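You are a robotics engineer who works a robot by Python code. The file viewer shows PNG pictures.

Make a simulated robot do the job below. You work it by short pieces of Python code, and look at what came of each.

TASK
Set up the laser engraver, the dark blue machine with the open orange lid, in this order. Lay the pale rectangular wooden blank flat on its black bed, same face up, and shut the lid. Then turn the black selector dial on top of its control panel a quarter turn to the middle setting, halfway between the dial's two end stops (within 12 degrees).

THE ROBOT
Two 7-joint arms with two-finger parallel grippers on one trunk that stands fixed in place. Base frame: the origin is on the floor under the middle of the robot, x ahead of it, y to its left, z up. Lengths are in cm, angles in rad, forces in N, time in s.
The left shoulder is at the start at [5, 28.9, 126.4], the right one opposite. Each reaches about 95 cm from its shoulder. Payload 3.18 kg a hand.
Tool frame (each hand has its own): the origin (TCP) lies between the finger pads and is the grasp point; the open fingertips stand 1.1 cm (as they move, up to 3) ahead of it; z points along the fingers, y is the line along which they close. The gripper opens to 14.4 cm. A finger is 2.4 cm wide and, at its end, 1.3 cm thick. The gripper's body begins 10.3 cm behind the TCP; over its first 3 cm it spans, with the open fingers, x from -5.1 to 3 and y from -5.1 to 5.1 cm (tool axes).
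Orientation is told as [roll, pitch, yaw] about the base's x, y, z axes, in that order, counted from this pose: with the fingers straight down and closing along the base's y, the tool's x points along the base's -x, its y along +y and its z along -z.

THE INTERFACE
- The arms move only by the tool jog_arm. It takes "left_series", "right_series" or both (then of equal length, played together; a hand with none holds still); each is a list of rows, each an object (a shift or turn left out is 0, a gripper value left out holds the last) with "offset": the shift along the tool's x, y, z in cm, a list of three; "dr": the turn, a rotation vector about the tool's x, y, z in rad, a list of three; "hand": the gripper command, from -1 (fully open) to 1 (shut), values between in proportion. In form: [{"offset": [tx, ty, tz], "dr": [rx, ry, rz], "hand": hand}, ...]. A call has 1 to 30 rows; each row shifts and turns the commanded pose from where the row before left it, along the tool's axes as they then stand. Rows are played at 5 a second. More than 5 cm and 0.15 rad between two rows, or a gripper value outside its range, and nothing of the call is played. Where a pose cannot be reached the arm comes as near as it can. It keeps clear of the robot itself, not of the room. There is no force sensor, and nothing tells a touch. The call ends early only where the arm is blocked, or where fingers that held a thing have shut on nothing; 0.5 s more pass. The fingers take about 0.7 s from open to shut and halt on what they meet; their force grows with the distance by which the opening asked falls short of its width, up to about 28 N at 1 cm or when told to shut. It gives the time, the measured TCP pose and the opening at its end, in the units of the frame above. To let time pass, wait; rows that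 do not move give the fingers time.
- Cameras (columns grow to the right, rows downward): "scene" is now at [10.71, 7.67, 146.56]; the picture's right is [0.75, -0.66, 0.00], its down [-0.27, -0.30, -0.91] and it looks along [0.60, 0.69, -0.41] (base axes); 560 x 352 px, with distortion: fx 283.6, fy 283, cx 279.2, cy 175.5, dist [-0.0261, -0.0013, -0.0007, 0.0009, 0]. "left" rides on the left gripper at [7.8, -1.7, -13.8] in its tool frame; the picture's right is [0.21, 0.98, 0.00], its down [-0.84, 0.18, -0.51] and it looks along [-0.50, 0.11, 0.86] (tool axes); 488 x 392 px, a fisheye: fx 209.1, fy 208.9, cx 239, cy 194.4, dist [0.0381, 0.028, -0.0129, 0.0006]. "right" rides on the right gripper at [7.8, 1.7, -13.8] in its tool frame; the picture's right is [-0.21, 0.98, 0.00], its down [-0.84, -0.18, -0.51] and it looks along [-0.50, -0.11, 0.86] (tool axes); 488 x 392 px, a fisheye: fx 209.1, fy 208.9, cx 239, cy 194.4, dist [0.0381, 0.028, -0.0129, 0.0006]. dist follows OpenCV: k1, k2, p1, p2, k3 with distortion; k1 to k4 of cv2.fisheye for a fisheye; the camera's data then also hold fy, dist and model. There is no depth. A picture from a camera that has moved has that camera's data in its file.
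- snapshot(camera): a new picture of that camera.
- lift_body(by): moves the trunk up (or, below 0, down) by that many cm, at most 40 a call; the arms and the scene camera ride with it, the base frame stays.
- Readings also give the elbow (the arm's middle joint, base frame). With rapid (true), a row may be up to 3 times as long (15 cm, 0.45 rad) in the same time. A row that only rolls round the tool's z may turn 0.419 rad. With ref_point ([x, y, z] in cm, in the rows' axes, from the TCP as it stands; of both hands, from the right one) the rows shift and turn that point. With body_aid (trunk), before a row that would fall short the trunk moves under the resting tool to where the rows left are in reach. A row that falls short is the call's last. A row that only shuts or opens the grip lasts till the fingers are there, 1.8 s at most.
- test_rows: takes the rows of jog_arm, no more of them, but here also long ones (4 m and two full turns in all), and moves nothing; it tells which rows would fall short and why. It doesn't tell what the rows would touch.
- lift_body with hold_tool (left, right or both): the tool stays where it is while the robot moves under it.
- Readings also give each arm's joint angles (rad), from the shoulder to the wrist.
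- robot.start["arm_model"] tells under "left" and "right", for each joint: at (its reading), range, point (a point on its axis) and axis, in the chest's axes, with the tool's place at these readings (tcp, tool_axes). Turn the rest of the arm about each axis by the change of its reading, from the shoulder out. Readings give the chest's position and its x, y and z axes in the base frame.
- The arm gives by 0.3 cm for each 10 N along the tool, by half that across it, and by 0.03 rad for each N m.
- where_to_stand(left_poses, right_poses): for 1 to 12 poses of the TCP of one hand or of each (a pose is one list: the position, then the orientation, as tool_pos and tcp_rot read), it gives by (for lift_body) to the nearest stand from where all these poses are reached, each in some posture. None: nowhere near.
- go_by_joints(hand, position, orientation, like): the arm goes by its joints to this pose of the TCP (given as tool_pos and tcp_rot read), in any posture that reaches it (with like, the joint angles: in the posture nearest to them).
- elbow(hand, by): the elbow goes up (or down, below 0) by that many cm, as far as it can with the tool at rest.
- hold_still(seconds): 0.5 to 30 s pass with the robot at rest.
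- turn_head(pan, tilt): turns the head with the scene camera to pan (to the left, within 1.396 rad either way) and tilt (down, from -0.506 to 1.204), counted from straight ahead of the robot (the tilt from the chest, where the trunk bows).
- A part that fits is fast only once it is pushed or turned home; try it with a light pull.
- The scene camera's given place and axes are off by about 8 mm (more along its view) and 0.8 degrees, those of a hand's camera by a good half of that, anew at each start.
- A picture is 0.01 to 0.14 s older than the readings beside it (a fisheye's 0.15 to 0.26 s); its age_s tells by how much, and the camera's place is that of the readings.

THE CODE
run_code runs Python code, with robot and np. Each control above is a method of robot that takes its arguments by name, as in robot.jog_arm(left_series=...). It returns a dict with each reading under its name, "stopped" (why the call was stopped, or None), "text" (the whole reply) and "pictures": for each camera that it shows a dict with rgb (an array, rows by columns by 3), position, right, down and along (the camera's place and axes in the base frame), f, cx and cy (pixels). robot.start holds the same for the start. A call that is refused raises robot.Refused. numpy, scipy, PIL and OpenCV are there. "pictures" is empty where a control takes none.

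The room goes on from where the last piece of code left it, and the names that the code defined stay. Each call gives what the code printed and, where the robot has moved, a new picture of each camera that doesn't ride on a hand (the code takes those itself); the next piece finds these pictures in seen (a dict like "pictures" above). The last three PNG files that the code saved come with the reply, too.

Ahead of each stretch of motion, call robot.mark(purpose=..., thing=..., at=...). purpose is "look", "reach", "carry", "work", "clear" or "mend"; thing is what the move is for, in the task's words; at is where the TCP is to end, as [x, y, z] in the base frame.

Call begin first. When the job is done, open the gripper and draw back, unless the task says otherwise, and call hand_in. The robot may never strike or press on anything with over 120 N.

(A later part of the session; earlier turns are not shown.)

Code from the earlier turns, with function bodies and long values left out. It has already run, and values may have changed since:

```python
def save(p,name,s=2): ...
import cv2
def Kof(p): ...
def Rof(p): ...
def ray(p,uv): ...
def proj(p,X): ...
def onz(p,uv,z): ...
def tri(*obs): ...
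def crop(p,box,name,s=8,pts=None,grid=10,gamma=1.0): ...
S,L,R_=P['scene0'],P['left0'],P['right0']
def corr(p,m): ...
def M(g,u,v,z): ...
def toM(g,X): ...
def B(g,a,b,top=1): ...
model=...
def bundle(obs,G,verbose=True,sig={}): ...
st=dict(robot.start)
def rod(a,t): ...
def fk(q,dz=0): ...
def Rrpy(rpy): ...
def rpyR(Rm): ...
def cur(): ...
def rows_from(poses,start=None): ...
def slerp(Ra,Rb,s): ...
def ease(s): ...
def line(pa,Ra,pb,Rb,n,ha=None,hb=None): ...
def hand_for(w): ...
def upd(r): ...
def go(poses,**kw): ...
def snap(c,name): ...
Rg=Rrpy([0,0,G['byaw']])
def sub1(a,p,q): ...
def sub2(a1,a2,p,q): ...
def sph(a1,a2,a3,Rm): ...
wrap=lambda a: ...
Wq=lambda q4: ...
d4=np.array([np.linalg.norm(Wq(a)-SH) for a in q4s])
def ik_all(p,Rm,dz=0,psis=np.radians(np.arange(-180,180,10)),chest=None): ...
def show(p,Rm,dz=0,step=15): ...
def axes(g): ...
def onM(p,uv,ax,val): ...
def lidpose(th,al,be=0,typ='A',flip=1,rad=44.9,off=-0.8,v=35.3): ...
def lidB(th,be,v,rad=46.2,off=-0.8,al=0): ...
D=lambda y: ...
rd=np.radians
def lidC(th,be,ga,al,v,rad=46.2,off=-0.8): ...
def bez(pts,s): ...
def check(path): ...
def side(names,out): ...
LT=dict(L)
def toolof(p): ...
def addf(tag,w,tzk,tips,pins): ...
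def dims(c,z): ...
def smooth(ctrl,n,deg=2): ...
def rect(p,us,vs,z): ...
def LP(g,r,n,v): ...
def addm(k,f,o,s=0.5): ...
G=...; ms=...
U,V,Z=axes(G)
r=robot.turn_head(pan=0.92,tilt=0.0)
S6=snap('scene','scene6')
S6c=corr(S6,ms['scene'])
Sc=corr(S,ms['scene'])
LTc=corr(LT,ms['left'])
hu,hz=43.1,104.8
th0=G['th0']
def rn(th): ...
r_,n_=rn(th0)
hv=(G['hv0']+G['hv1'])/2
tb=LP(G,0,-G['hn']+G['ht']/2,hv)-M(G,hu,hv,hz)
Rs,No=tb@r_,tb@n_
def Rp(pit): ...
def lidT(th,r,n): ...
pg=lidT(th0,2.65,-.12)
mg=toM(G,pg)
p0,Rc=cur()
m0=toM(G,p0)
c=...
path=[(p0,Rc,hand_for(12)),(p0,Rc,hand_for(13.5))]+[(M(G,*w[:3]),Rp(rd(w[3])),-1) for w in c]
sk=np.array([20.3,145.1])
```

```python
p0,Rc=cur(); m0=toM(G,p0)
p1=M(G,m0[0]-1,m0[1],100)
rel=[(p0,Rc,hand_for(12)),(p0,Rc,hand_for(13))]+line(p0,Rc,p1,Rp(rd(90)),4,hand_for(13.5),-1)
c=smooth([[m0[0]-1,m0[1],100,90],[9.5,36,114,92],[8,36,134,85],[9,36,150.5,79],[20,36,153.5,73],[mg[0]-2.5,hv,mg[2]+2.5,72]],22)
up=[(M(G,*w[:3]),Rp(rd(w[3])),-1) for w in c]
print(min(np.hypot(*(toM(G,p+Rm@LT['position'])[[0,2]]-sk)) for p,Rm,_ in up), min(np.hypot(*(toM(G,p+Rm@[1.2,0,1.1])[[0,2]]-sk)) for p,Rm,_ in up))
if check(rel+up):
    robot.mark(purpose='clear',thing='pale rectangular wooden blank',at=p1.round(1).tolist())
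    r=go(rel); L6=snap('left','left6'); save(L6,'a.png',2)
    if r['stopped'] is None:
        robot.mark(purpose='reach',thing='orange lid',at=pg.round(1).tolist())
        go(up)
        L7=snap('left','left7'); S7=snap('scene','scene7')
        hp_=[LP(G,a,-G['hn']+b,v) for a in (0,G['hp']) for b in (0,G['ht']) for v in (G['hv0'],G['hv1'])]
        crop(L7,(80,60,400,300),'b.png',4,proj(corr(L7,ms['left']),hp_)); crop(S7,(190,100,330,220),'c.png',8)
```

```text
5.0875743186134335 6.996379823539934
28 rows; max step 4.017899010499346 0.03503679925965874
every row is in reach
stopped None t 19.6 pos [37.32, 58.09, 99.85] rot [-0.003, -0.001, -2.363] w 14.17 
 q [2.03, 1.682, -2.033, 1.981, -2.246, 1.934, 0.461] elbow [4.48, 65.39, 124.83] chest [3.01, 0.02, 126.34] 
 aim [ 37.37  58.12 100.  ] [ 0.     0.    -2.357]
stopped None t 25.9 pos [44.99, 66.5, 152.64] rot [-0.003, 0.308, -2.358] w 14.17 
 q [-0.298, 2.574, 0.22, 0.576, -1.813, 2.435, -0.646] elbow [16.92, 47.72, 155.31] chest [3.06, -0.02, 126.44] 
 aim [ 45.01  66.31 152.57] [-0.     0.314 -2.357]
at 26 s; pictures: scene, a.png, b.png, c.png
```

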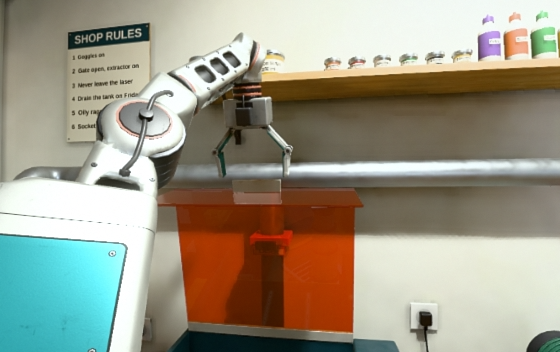

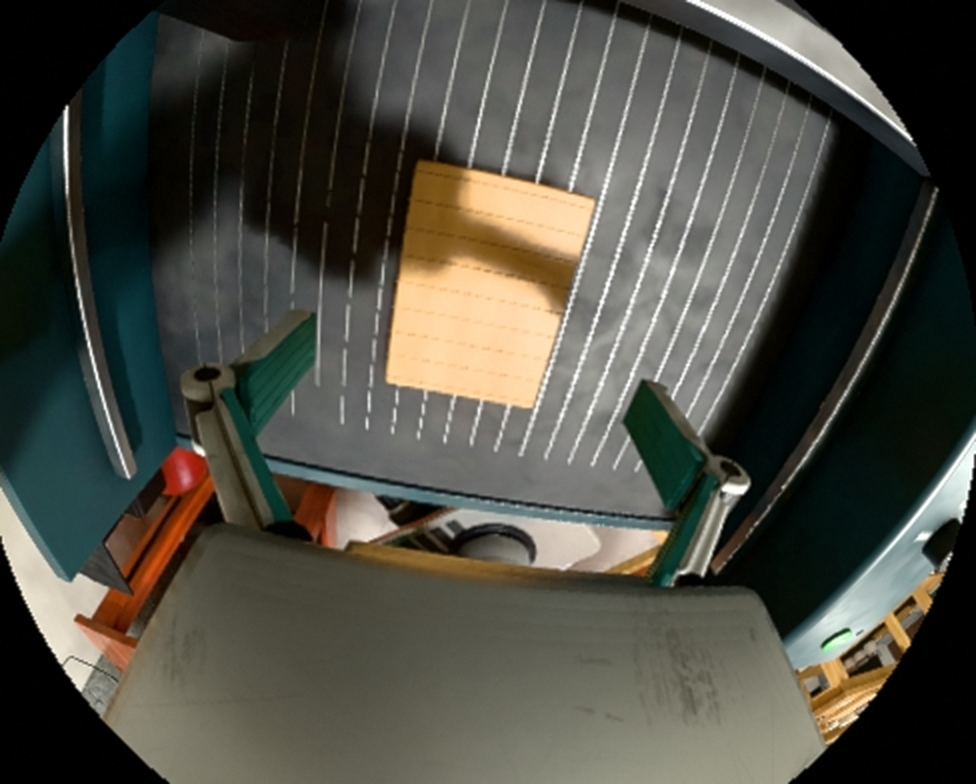

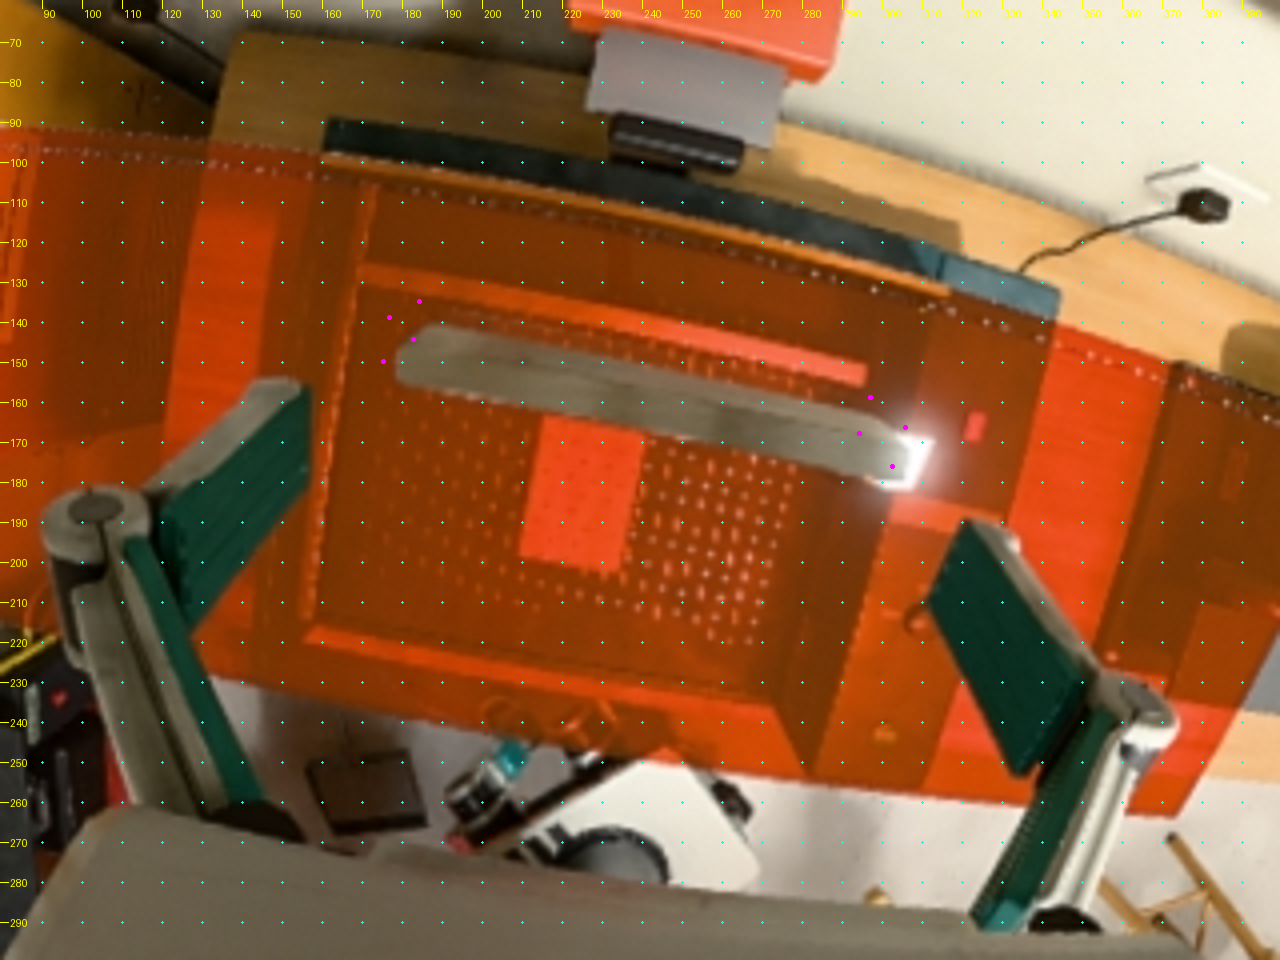

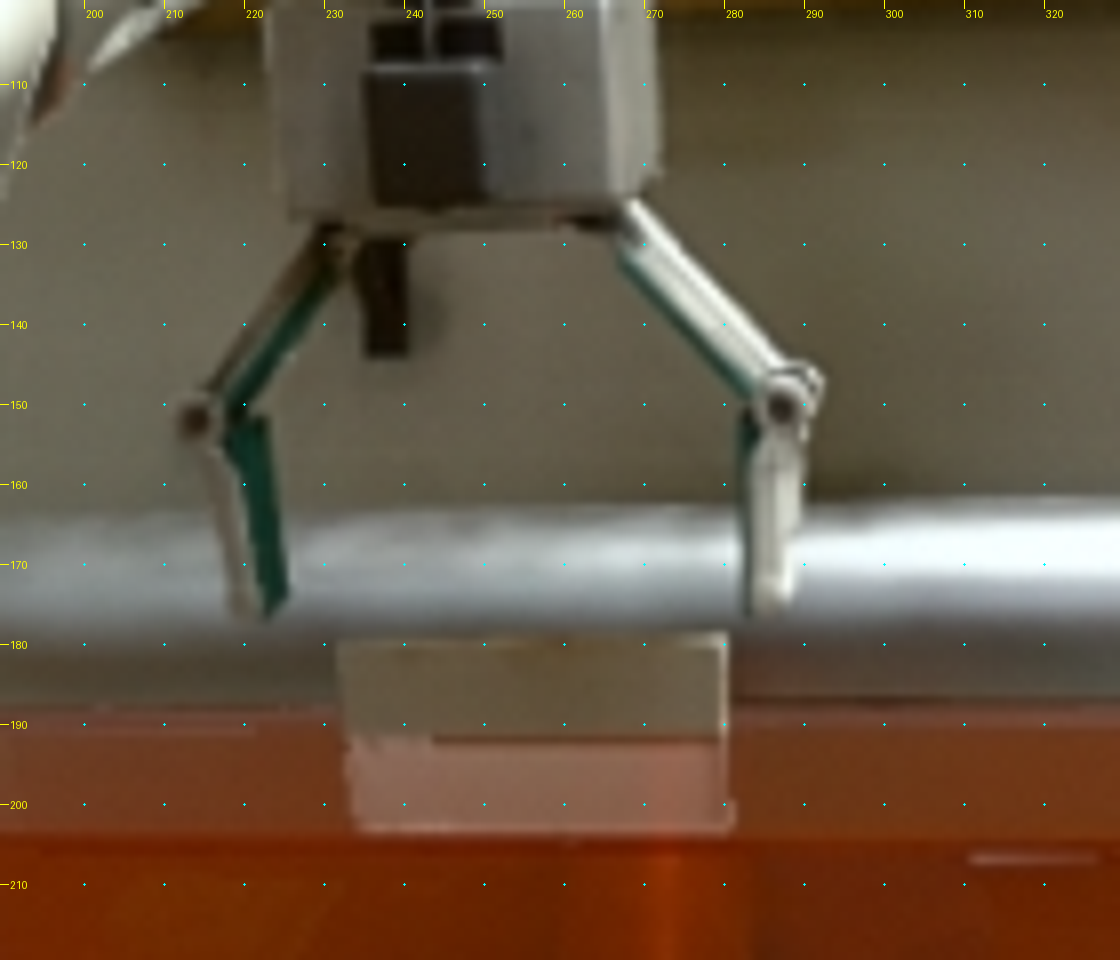

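```python
L7c=corr(L7,ms['left']); tp7,tR7=toolof(L7); print(tp7,rpyR(tR7),cur()[0],fk(np.array(st['left_joint angles']))[0])
S7c=corr(S7,ms['scene'])
pins=[tp7+tR7@np.array([-G['px'],sy*(14.17/2+G['py']),1.2+G['pz']]) for sy in (-1,1)]
e=proj(S7c,pins)-np.array([(213.7,151.9),(287.2,150.2)]); print(e); e=e.mean(0)
hl=tri((L7c,(178.3,154)),(S7c,np.array([231.6,179.6])+e)); hr=tri((L7c,(306.8,180)),(S7c,np.array([279.4,179.2])+e))
print(toM(G,hl[0]),hl[1],toM(G,hr[0]),hr[1]); print('tool',toM(G,tp7),toM(G,cur()[0]))
zt_=(hl[0][2]+hr[0][2])/2
print('back edge',onM(L7c,(179,144),2,zt_+.18),onM(L7c,(310.5,170.3),2,zt_+.18),'base',onM(L7c,(186.5,140),2,zt_-2.7))
print('lid back at hinge',onM(L7c,(160,97),2,105),onM(L7c,(316,131),2,105),'machine back',onM(L7c,(162,88.5),2,104.6),onM(L7c,(344.5,131.5),2,104.6))
crop(L7,(150,80,230,165),'t1.jpg',8,gamma=.7);crop(L7,(270,110,350,195),'t2.jpg',8,gamma=.7); side(['t1.jpg','t2.jpg'],'a.png')
```

```text
[ 45.084  66.163 152.705] [-0.002  0.31  -2.355] [ 44.99  66.5  152.64] [ 45.028  66.439 152.71 ]
[[ 1.188 -0.753]
 [ 0.269 -0.656]]
[ 30.623  41.592 150.446] [0.008 0.008] [ 30.69   29.655 150.466] [0.051 0.051]
tool [ 28.81   35.835 152.705] [ 28.981  36.14  152.64 ]
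back edge [ 31.511  41.637 150.636] [ 31.666  29.55  150.636] base [ 31.968  41.608 147.756]
lid back at hinge [ 43.765  61.009 105.   ] [ 43.707  10.962 105.   ] machine back [ 46.611  61.13  104.6  ] [ 46.637   0.427 104.6  ]
at 26 s; pictures: a.png
```

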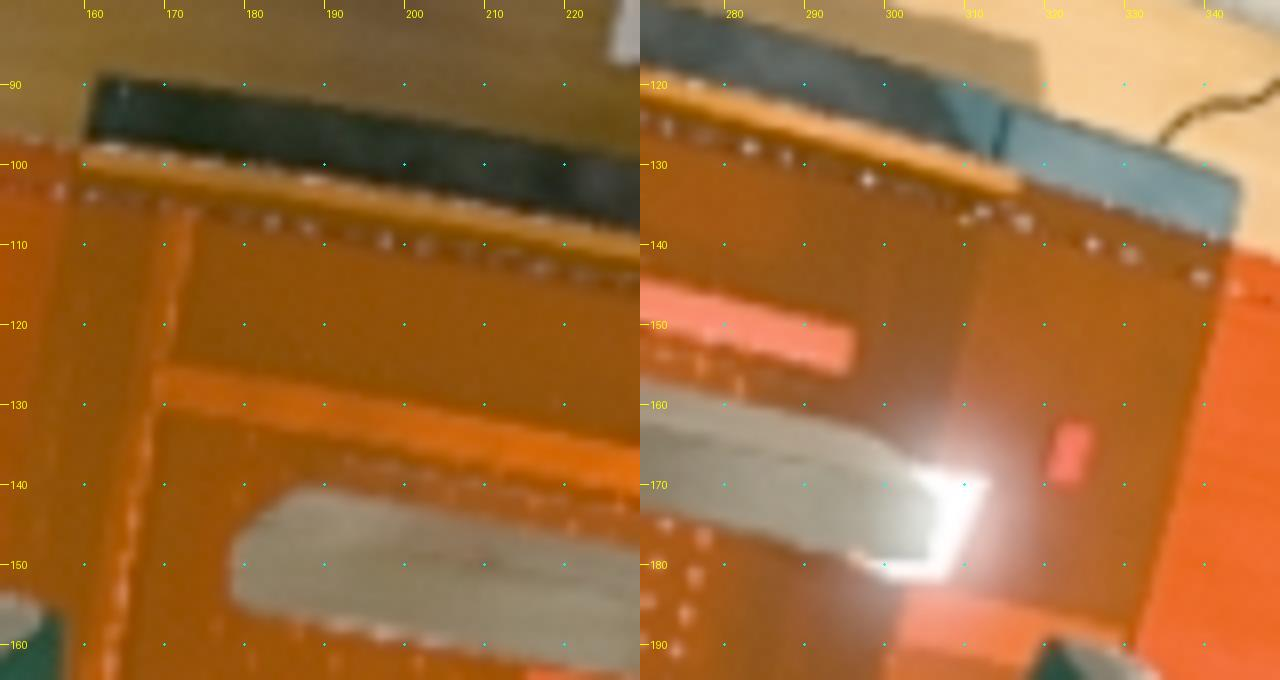

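```python
hv=35.92
top=M(G,31.29,hv,150.48); tb=top-2.95*r_-M(G,hu,hv,hz); Rs,No=tb@r_,tb@n_; print(Rs,No)
pit_of=lambda t:np.interp(t,[0,10,25,45,80],[101.5,100,95,85,72])
def arcpose(t,dr=0,dn=0):
    al=pit_of(t)-t
    r=np.interp(al,[-8,30,60,102],[2.65,2.9,2.65,2.35]); n=np.interp(al,[-8,40,102],[-.12,0,-.4])
    return lidT(rd(t),r+dr,n+dn),Rp(rd(pit_of(t)))
for t in (79.7,70,60,50,40,30,20,10,5,0):
    p,Rm=arcpose(t); a,b=rn(rd(t)); o=lidT(rd(t),0,0)
    so=[x for x in ik_all(p,Rm) if x[1][5]>0 and 0<x[0]<rd(170)]
    tipc=min((p+Rm@[sx*1.2,0,2.0]-o)@a for sx in (1,-1)); corner=Rm.T@(lidT(rd(t),0,3.87)-p)
    print(t,toM(G,p).round(1),'tip gap',round(tipc,2),'lid corner in tool',corner.round(2),'q4',so[0][1][3].round(2),sorted(set(int(round(np.degrees(x[0]))) for x in so)))
p0,Rc=cur(); pg,Rg=arcpose(np.degrees(th0))
app=[(bez([p0,pg-1.5*Rg[:,2],pg],ease(i/4)),Rg,-1) for i in range(1,5)]+[(pg,Rg,hand_for(10.3))]
if check(app+[arcpose(t) for t in np.linspace(76,-.5,22)]):
    go(app)
    L8=snap('left','left8'); S8=snap('scene','scene8')
    crop(L8,(110,90,370,270),'a.png',5); crop(S8,(200,130,320,220),'b.png',9)
```

```text
44.106870258869435 -3.433578518095789
79.7 [ 31.2  35.9 150.2] tip gap 0.51 lid corner in tool [3.6  0.   3.16] q4 0.61 [90, 100, 110, 120]
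70 [ 23.8  35.9 147.6] tip gap 0.63 lid corner in tool [ 4.21 -0.    2.33] q4 1.1 [90, 100, 110, 120]
60 [ 16.6  35.9 143.7] tip gap 0.55 lid corner in tool [ 4.64 -0.    1.36] q4 1.45 [90, 100, 110, 120]
50 [ 10.3  35.9 138.6] tip gap 0.54 lid corner in tool [ 4.83 -0.    0.28] q4 1.75 [90, 100, 110, 120]
40 [  5.   35.9 132.3] tip gap 0.52 lid corner in tool [ 4.68  0.   -1.03] q4 2.01 [80, 90, 100, 110, 120]
30 [  0.8  35.9 125.1] tip gap 0.64 lid corner in tool [ 4.19  0.   -2.35] q4 2.23 [80, 90, 100, 110, 120]
20 [ -2.   35.9 117.3] tip gap 0.9 lid corner in tool [ 3.41  0.   -3.41] q4 2.4 [70, 80, 90, 100, 110, 120, 130]
10 [ -3.4  35.9 109.2] tip gap 1.24 lid corner in tool [ 2.44  0.   -4.19] q4 2.51 [70, 80, 90, 100, 110, 120, 130, 140]
Traceback (most recent call last):
  File "code29", line 13, in <module>
    print(t,toM(G,p).round(1),'tip gap',round(tipc,2),'lid corner in tool',corner.round(2),'q4',so[0][1][3].round(2),sorted(set(int(round(np.degrees(x[0]))) for x in so)))
                                                                                                ~~^^^
IndexError: list index out of range
at 26 s; pictures: none, as the robot has not moved
```

```python
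pit_of=lambda t:np.interp(t,[0,6,12,25,45,80],[103,103,101,95,85,72])
for t in (15,10,5,2,0):
    p,Rm=arcpose(t); corner=Rm.T@(lidT(rd(t),0,3.87)-p)
    print(t,toM(G,p).round(1),'lid corner in tool',corner.round(2),'wrist dist',np.linalg.norm(p-25.1*Rm[:,2]-[5,28.86,126.35]).round(2))
p0,Rc=cur(); pg,Rg=arcpose(np.degrees(th0))
app=[(bez([p0,pg-1.5*Rg[:,2],pg],ease(i/4)),Rg,-1) for i in range(1,5)]+[(pg,Rg,hand_for(10.3))]
if check(app+[arcpose(t) for t in np.linspace(76,-.5,22)]):
    go(app)
    L8=snap('left','left8'); S8=snap('scene','scene8')
    crop(L8,(110,90,370,270),'a.png',5); crop(S8,(200,130,320,220),'b.png',9)
```

```text
15 [ -2.9  35.9 113.3] lid corner in tool [ 2.85 -0.   -3.91] wrist dist 29.69
10 [ -3.4  35.9 109.2] lid corner in tool [ 2.3  -0.   -4.27] wrist dist 28.64
5 [ -3.5  35.9 105.1] lid corner in tool [ 1.76 -0.   -4.53] wrist dist 28.26
2 [ -3.5  35.9 102.6] lid corner in tool [ 1.5  -0.   -4.63] wrist dist 28.16
0 [ -3.4  35.9 101. ] lid corner in tool [ 1.33  0.   -4.69] wrist dist 28.28
27 rows; max step 3.026968757186554 0.031789925661325436
every row is in reach
stopped None t 27.5 pos [46.93, 68.13, 150.17] rot [0.003, 0.317, -2.357] w 12.01 
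 q [-0.34, 2.513, 0.325, 0.593, -1.855, 2.363, -0.571] elbow [17.58, 49.36, 153.33] chest [3.02, -0.02, 126.31] 
 aim [ 46.73  67.93 150.17] [ 0.     0.312 -2.357]
at 28 s; pictures: scene, a.png, b.png
```

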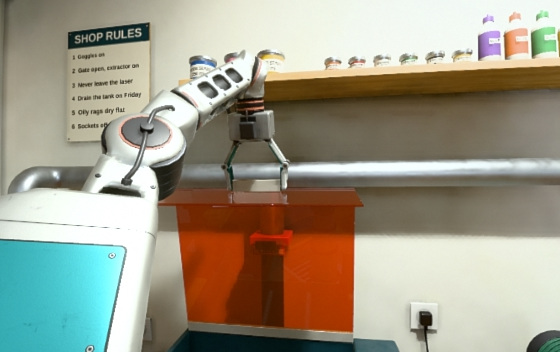

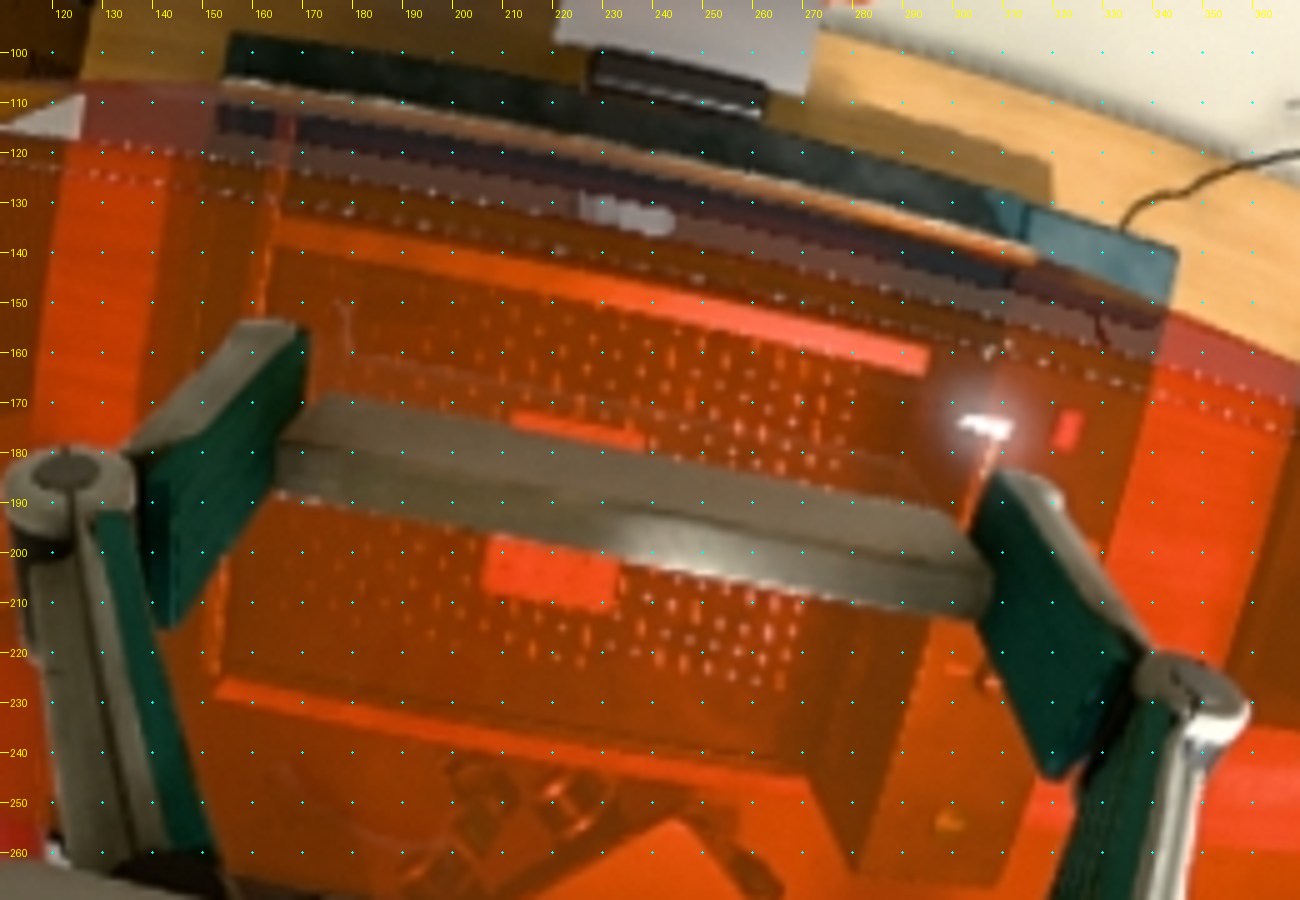

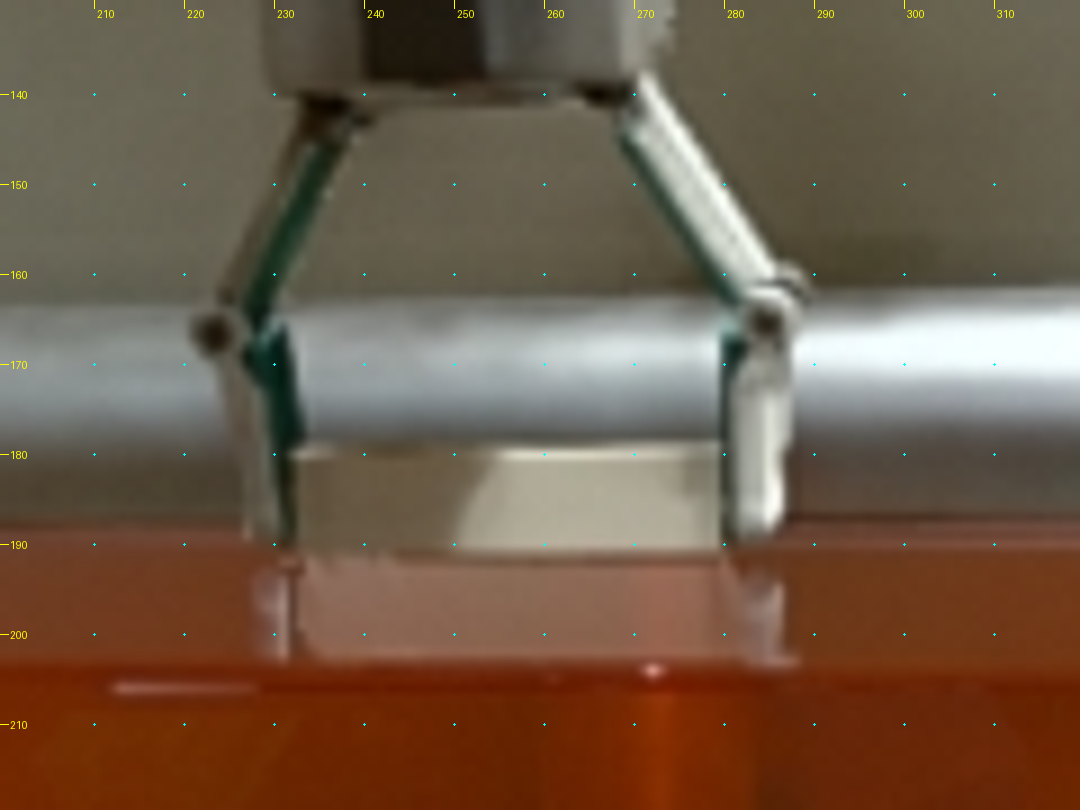

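```python
def ony(uv,y):
    o,d=ray(LTc,uv); return (o+d*(y-o[1])/d[1]).round(2)
print([ony(u,-6.03) for u in ((164.5,178),(163.8,188),(175,168))],[ony(u,6.03) for u in ((308,204),(304,214),(297,192))])
path=[arcpose(80-(80-42)*ease(i/14)) for i in range(1,15)]
if check(path):
    robot.mark(purpose='work',thing='orange lid',at=arcpose(0)[0].round(1).tolist())
    go(path)
    L9=snap('left','left9'); S9=snap('scene','scene9')
    def hpts(t): return [lidT(rd(t),a,b)+s*6*V for a in (0,2.95) for b in (-.5,.5) for s in (-1,1)]
    crop(L9,(110,90,370,270),'a.png',5,proj(corr(L9,ms['left']),hpts(42))); save(L9,'b.png',2)
```

```text
[array([-0.04, -6.03, -0.08]), array([-0.93, -6.03, -0.15]), array([-0.57, -6.03,  3.13])] [array([0.  , 6.03, 0.14]), array([-1.01,  6.03,  0.05]), array([-0.64,  6.03,  3.33])]
14 rows; max step 2.7620481605146674 0.021904936143106072
every row is in reach
stopped None t 30.8 pos [29.35, 50.53, 133.18] rot [0.005, 0.09, -2.353] w 12.01 
 q [0.478, 2.077, 0.175, 1.976, -1.89, 2.478, 0.26] elbow [-0.74, 60.11, 143.75] chest [3.06, 0.35, 126.45] 
 aim [ 28.84  50.06 133.6 ] [ 0.     0.061 -2.357]
at 31 s; pictures: scene, a.png, b.png
```

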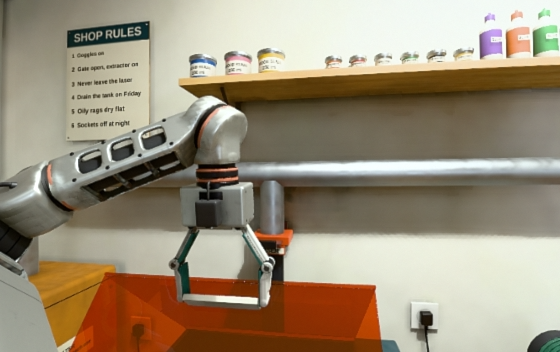

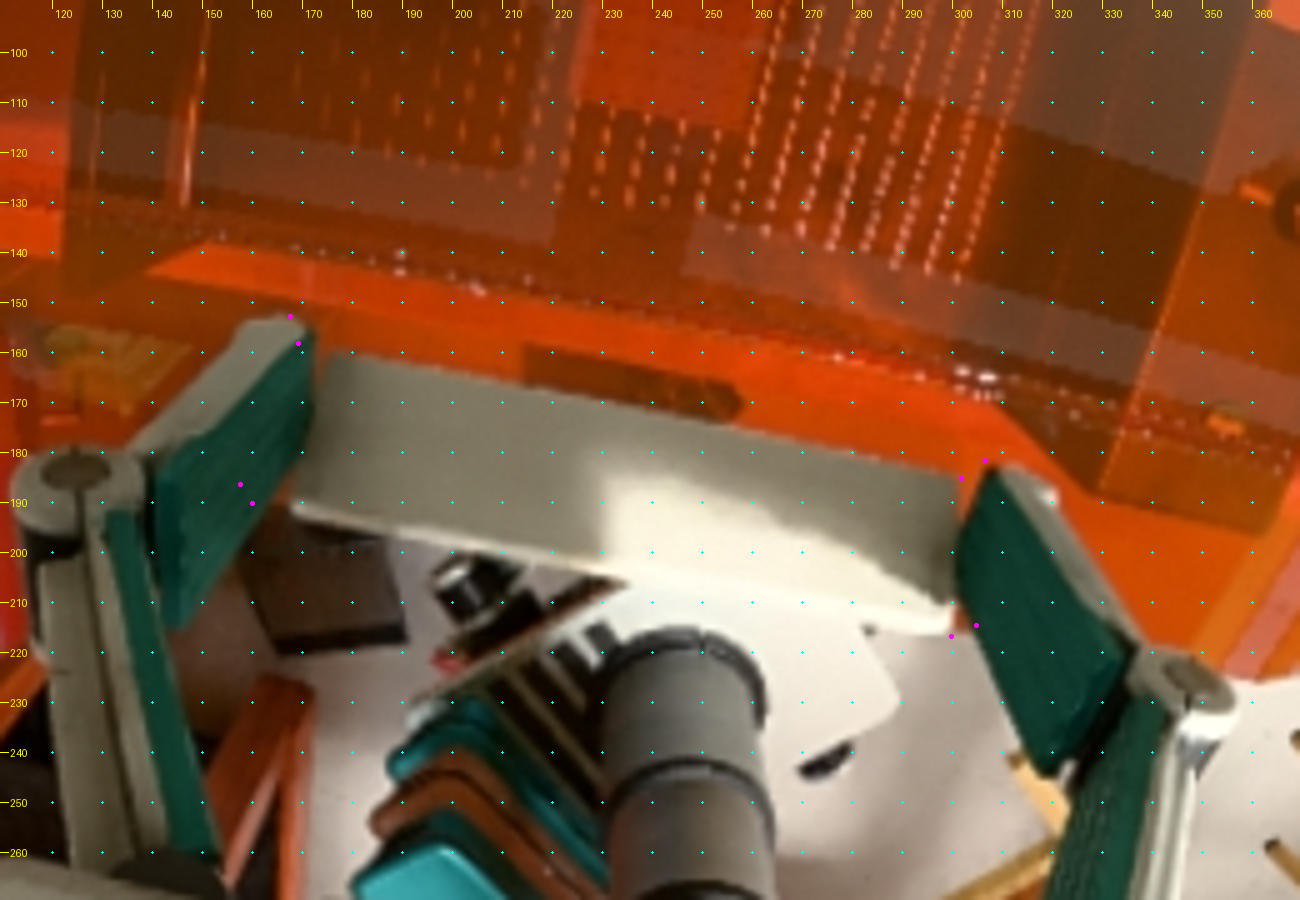

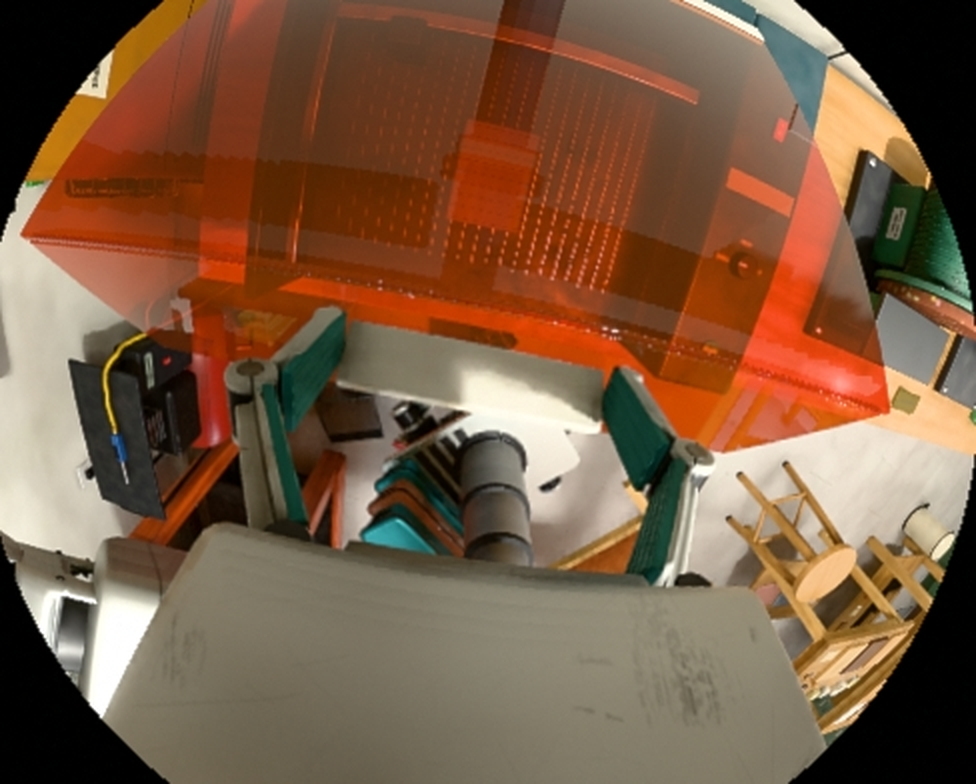

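```python
L9c=corr(L9,ms['left']); tp9,tR9=toolof(L9); S9c=corr(S9,ms['scene'])
print('tool',toM(G,tp9),toM(G,cur()[0]),'aim',toM(G,path[-1][0]),st['chest axes'])
a=[ony(u,-6.03) for u in ((167.5,190.3),(175,159.5))]+[ony(u,6.03) for u in ((300.5,212),(301.5,185))]
print(a,[toM(G,tp9+tR9@x).round(2) for x in a])
print('pred',[toM(G,lidT(rd(42),x,.5)).round(2) for x in (2.95,0)], toM(G,lidT(rd(42),0,3.87)))
print('lid corners',onM(L9c,(11,117),1,G['v1']),onM(L9c,(444.5,204.5),1,G['v0']))
crop(S9,(160,245,290,330),'a.png',10)
crop(S9,(60,260,400,352),'b.png',5)
crop(L9,(140,140,200,215),'t1.jpg',11,gamma=.8);crop(L9,(275,165,335,240),'t2.jpg',11,gamma=.8); side(['t1.jpg','t2.jpg'],'c.png')
```

```text
tool [  6.728  35.587 133.334] [  6.63   35.891 133.18 ] aim [  5.94  35.92 133.6 ] [[1.0, 0.0, -0.0005], [0.0, 1.0, -0.0024], [0.0005, 0.0024, 1.0]]
[array([-1.79, -6.03,  0.99]), array([ 0.41, -6.03,  2.86]), array([-1.35,  6.03,  0.84]), array([0.38, 6.03, 2.93])] [array([  5.01,  41.61, 132.16]), array([  7.37,  41.61, 130.5 ]), array([  5.49,  29.55, 132.4 ]), array([  7.4 ,  29.55, 130.48])]
pred [array([  6.17,  35.92, 134.11]), array([  8.36,  35.92, 132.13])] [ 10.614  35.92  134.638]
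lid corners [  9.932  59.843 133.057] [ 10.304  11.961 133.55 ]
at 31 s; pictures: a.png, b.png, c.png
```

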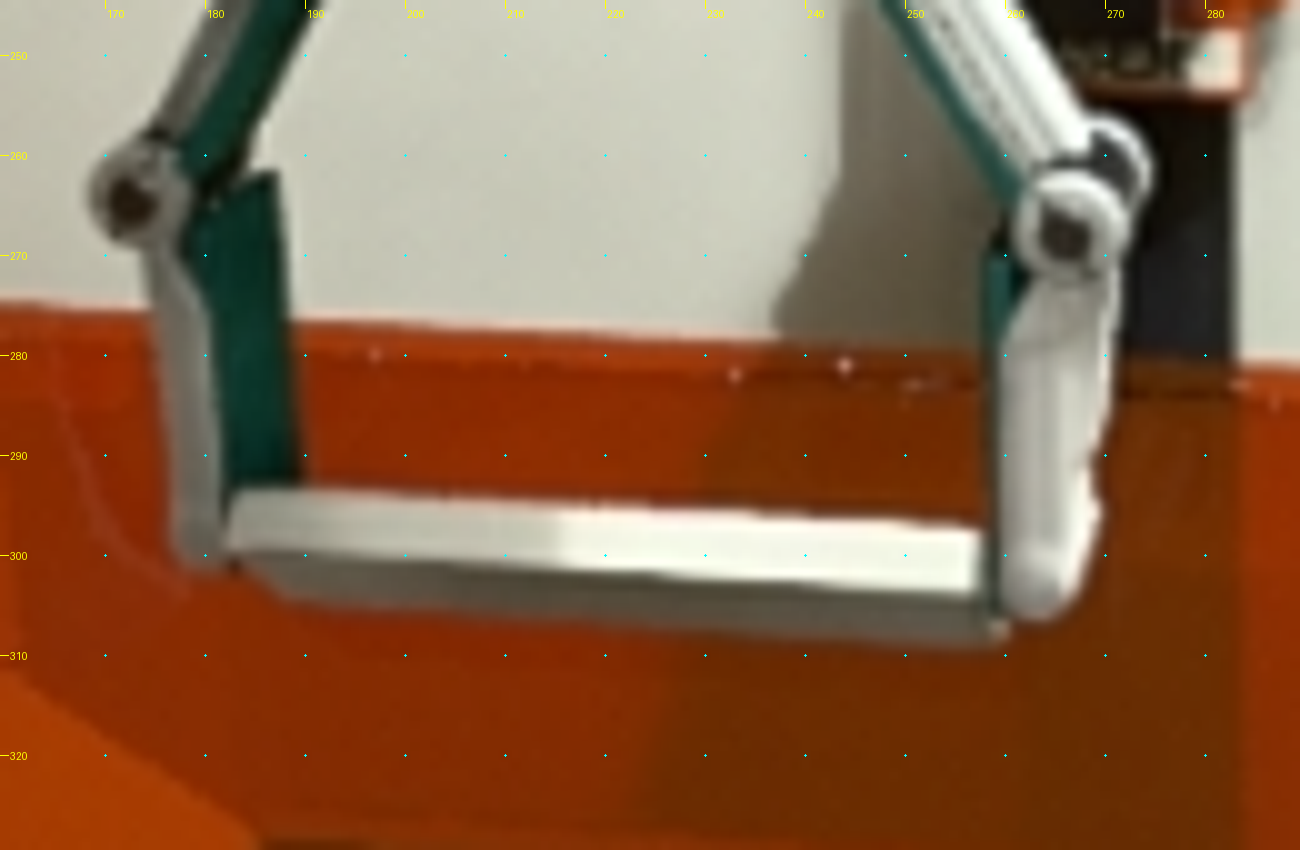

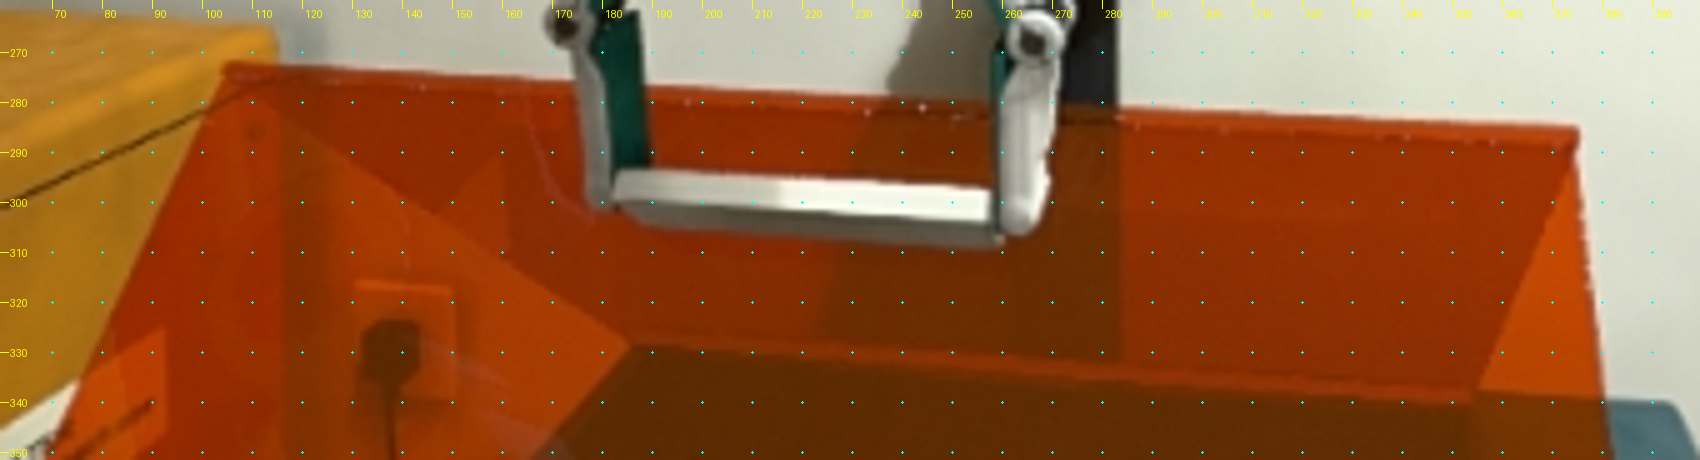

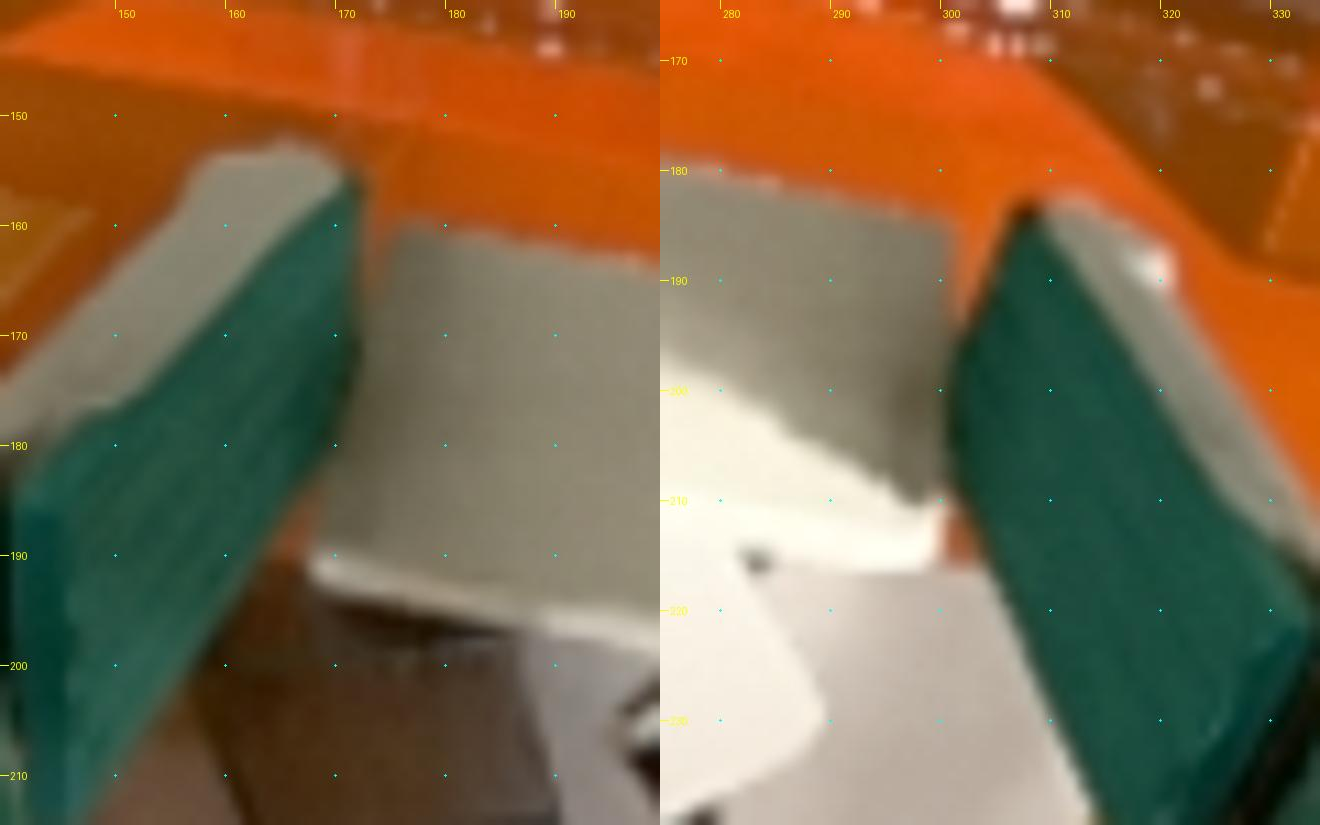

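```python
def shift(a,b,box):
    x0,y0,x1,y1=box; A=cv2.cvtColor(a['rgb'],cv2.COLOR_RGB2GRAY)[y0:y1,x0:x1].astype(np.float32); Bm=cv2.cvtColor(b['rgb'],cv2.COLOR_RGB2GRAY)[y0:y1,x0:x1].astype(np.float32)
    w=np.eye(2,3,dtype=np.float32); cc,w=cv2.findTransformECC(A,Bm,w,cv2.MOTION_TRANSLATION,(3,200,1e-6),None,3); return w[:,2].round(2)
La=snap('left','left9a'); Sa=snap('scene','scene9a')
bx=[(172,150,200,200),(275,175,300,222),(0,100,40,140),(420,185,455,220)]
print([shift(L9,La,b) for b in bx],shift(S9,Sa,(355,275,390,305)),shift(S9,Sa,(250,250,280,280)))
r=robot.hold_still(seconds=0.7); upd(r); print(r['text'])
Lb=snap('left','left9b'); Sb=snap('scene','scene9b')
print([shift(La,Lb,b) for b in bx],shift(Sa,Sb,(355,275,390,305)),shift(Sa,Sb,(250,250,280,280)))
print('fk',toM(G,fk(np.array(st['left_joint angles']))[0]))
crop(Lb,(140,140,200,215),'t1.jpg',11,gamma=.8);crop(Lb,(275,165,335,240),'t2.jpg',11,gamma=.8); side(['t1.jpg','t2.jpg'],'c.png')
```

```text
[array([-0.02, -0.02], dtype=float32), array([ 0.  , -0.01], dtype=float32), array([-0.01,  0.01], dtype=float32), array([-0.01,  0.  ], dtype=float32)] [-0.  0.] [0. 0.]
clock: 31.5
left_tool_pos: [29.32, 50.51, 133.13]
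left_tcp_rot: [0.002, 0.084, -2.353]
left_width: 12.01
left_joint angles: [0.476, 2.077, 0.173, 1.972, -1.887, 2.48, 0.257]
left_elbow: [-0.74, 60.11, 143.75]
right_tool_pos: [45.27, -28.43, 145.57]
right_tcp_rot: [-0.002, 0.0, 0.0]
right_width: 14.36
right_joint angles: [2.585, 0.592, -1.89, 1.286, -2.117, 2.854, 2.601]
right_elbow: [22.59, -46.92, 152.91]
trunk travel left (down, up): [-34.3, 2.6]
chest position: [3.04, 0.34, 126.45]
chest axes: [[1.0, 0.0, -0.0004], [0.0, 1.0, -0.0023], [0.0004, 0.0023, 1.0]]
head pan, tilt: [0.918, 0.0]
[array([-0.72, -0.45], dtype=float32), array([ 0.87, -1.12], dtype=float32), array([-0.49,  0.16], dtype=float32), array([ 0.71, -0.46], dtype=float32)] [-0.01  0.58] [-0.08  0.36]
fk [  6.613  36.008 133.239]
at 31 s; pictures: scene, c.png
```

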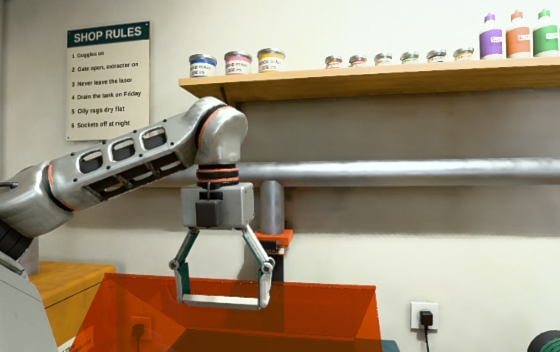

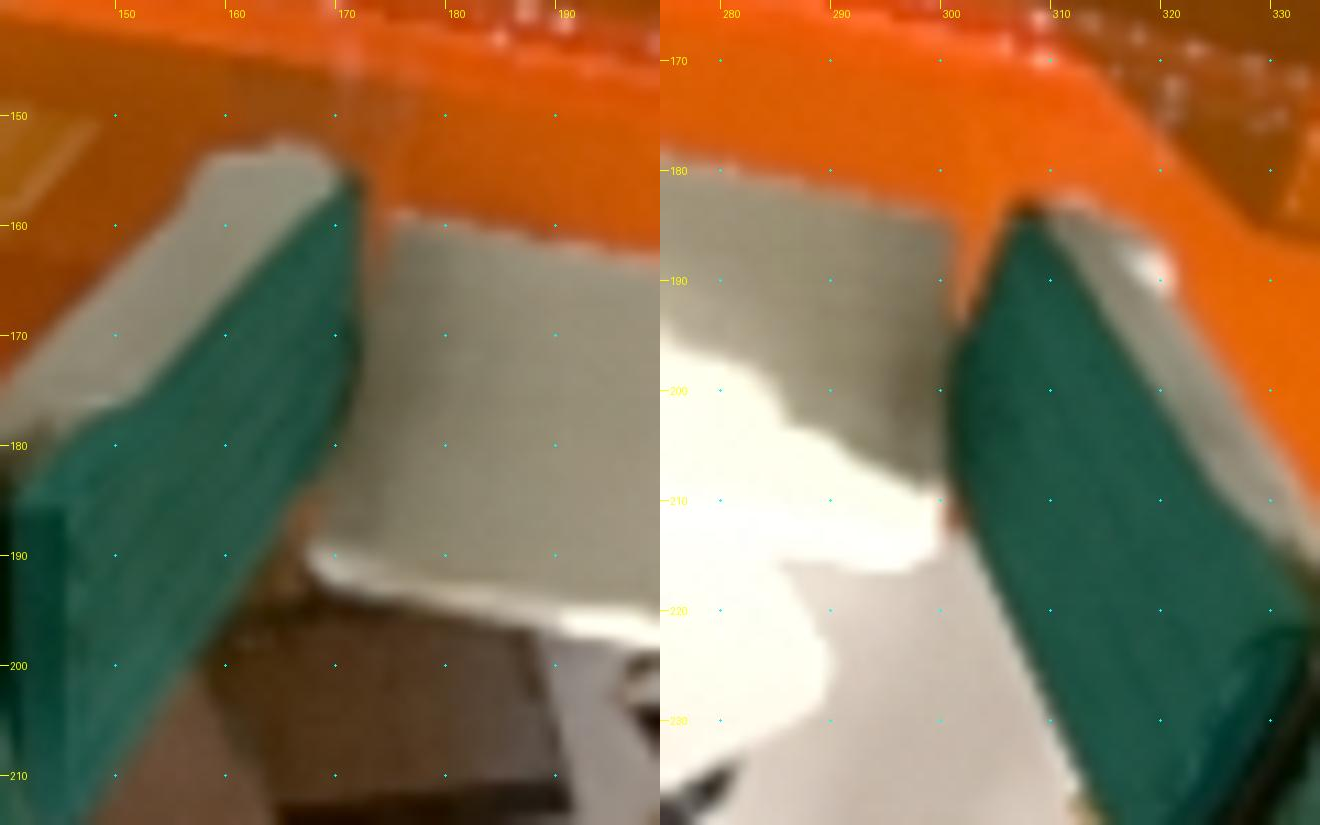

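```python
Lbc=corr(Lb,ms['left']); tpb,tRb=toolof(Lb); p0,Rc=cur()
a=[ony(u,-6.0) for u in ((167.3,189.6),(175.3,158.7))]+[ony(u,6.0) for u in ((300.7,211.3),(301.5,184.3))]; print(a)
ct=np.array([-1.0,0,1.85])   # contact in the tool frame
cM=toM(G,p0+Rc@ct); base=toM(G,p0+Rc@((a[1]+a[3])/2)); print('contact',cM,'base',base)
def polar(m): return np.hypot(hu-m[0],m[2]-hz),np.degrees(np.arctan2(m[2]-hz,hu-m[0]))
print(polar(cM),polar(base),'model base',np.hypot(Rs,No+.5),np.degrees(np.arctan2(No+.5,Rs)))
Rcn,ph=polar(cM); thn=polar(base)[1]-np.degrees(np.arctan2(No+.5,Rs)); print('lid angle',thn)
def piv(t,pit,Rr=None):
    f=rd(ph+t-thn); Rr=Rr or Rcn; Rm=Rp(rd(pit)); return M(G,hu-Rr*np.cos(f),hv,hz+Rr*np.sin(f))-Rm@ct,Rm
for dz in (0,-6,-12,-18,-24):
    s=''
    for t in (40,35,30,25,20,15,10,5,0):
        ok=[al for al in range(30,108,3) if any(x[1][5]>0 and rd(40)<x[0]<rd(150) and x[2]>.03 for x in ik_all(*piv(t,t+al),dz,rd(np.arange(50,150,10))))]
        s+=' %d:%s-%s'%(t,min(ok,default=None),max(ok,default=None))
    print(dz,s)
```

```text
[array([-1.61, -6.  ,  0.81]), array([ 0.5 , -6.  ,  2.82]), array([-1.25,  6.  ,  0.8 ]), array([0.45, 6.  , 2.93])]
contact [  5.753  35.891 131.203] base [  7.309  35.895 130.305]
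(np.float64(45.73695105363883), np.float64(35.2588425701392)) (np.float64(43.948698099285224), np.float64(35.47415326772638)) model base 44.20431977708258 -3.8051776664420482
lid angle 39.27933093416843
0  40:30-90 35:30-105 30:36-105 25:51-105 20:63-105 15:78-105 10:87-105 5:96-105 0:102-105
-6  40:30-75 35:30-90 30:30-105 25:39-105 20:54-105 15:66-105 10:81-105 5:90-105 0:99-105
-12  40:30-60 35:30-72 30:30-90 25:30-105 20:39-105 15:54-105 10:69-105 5:81-105 0:93-105
-18  40:30-42 35:30-54 30:30-66 25:30-87 20:30-105 15:39-105 10:54-105 5:69-105 0:84-105
-24  40:None-None 35:30-33 30:30-45 25:30-66 20:30-87 15:30-105 10:39-105 5:54-105 0:69-105
at 31 s; pictures: none, as the robot has not moved
```

```python
def T(p,rpy):
    A=np.eye(4); A[:3,:3]=Rrpy(rpy); A[:3,3]=p; return A
log=[ # reading before, aim, reading after
(([45.13,28.91,152.67],[.001,-.001,0]),([70,24,106],[0,0,-2.9333]),([69.87,24.05,106.12],[-.003,-.006,-2.932])),
(None,([70.75,24.5,89.2],[0,0,-2.9278]),([70.93,24.2,89.36],[0,.003,-2.93])),
(None,[0.05,-0.35,0.25],([70.99,24.63,88.99],[.002,.005,-2.93])),
(None,([37.93,58.6,100],[0,0,-2.3538]),([37.93,58.76,99.83],[.002,.001,-2.351])),
(None,([38.22,59.03,91.8],[0,0,-2.3538]),([38.11,58.85,91.94],[.002,.003,-2.351])),
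(None,([37.37,58.12,100],[0,0,-2.3568]),([37.32,58.09,99.85],[-.003,-.001,-2.363])),
(None,([45.01,66.31,152.57],[0,.3142,-2.3568]),([44.99,66.5,152.64],[-.003,.308,-2.358])),
(None,([46.73,67.93,150.17],[0,.312,-2.3568]),([46.93,68.13,150.17],[.003,.317,-2.357])),
(None,([28.84,50.06,133.6],[0,.0611,-2.3568]),([29.33,50.52,133.15],[.003,.086,-2.353]))]
Cm=T([45.07,28.86,152.66],[0,0,0]); prev=None
for b,a,e in log:
    b=b or prev
    if isinstance(a,list): d=np.eye(4); d[:3,3]=a
    else: d=np.linalg.inv(T(*b))@T(*a)
    Cm=Cm@d; prev=e
    print(Cm[:3,3].round(2),rpyR(Cm[:3,:3]),'read-cmd (u,v,z)',(toM(G,e[0])-toM(G,Cm[:3,3])).round(2),(np.array(e[1])-rpyR(Cm[:3,:3])))
```

```text
[ 69.89  23.9  105.97] [ 0.001 -0.001 -2.933] read-cmd (u,v,z) [0.09 0.12 0.15] [-0.004 -0.005  0.001]
[70.87 24.31 89.05] [ 0.004  0.005 -2.929] read-cmd (u,v,z) [-0.03 -0.12  0.31] [-0.004 -0.002 -0.001]
[70.84 24.66 88.8 ] [ 0.004  0.005 -2.929] read-cmd (u,v,z) [ 0.08 -0.12  0.19] [-0.002  0.    -0.001]
[37.75 58.62 99.75] [ 0.001 -0.001 -2.353] read-cmd (u,v,z) [ 0.23 -0.03  0.08] [0.001 0.002 0.002]
[38.03 58.88 91.72] [-0.001 -0.002 -2.356] read-cmd (u,v,z) [ 0.04 -0.08  0.22] [0.003 0.005 0.005]
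[37.33 58.17 99.78] [-0.003 -0.005 -2.361] read-cmd (u,v,z) [-0.06 -0.05  0.07] [-0.     0.004 -0.002]
[ 45.14  66.57 152.45] [ 0.     0.31  -2.355] read-cmd (u,v,z) [-0.16  0.06  0.19] [-0.003 -0.002 -0.003]
[ 46.89  68.   149.99] [ 0.003  0.314 -2.354] read-cmd (u,v,z) [0.12 0.06 0.18] [-0.     0.003 -0.003]
[ 28.82  49.84 133.49] [ 0.     0.058 -2.354] read-cmd (u,v,z) [ 0.84  0.13 -0.34] [0.003 0.028 0.001]
at 31 s; pictures: none, as the robot has not moved
```

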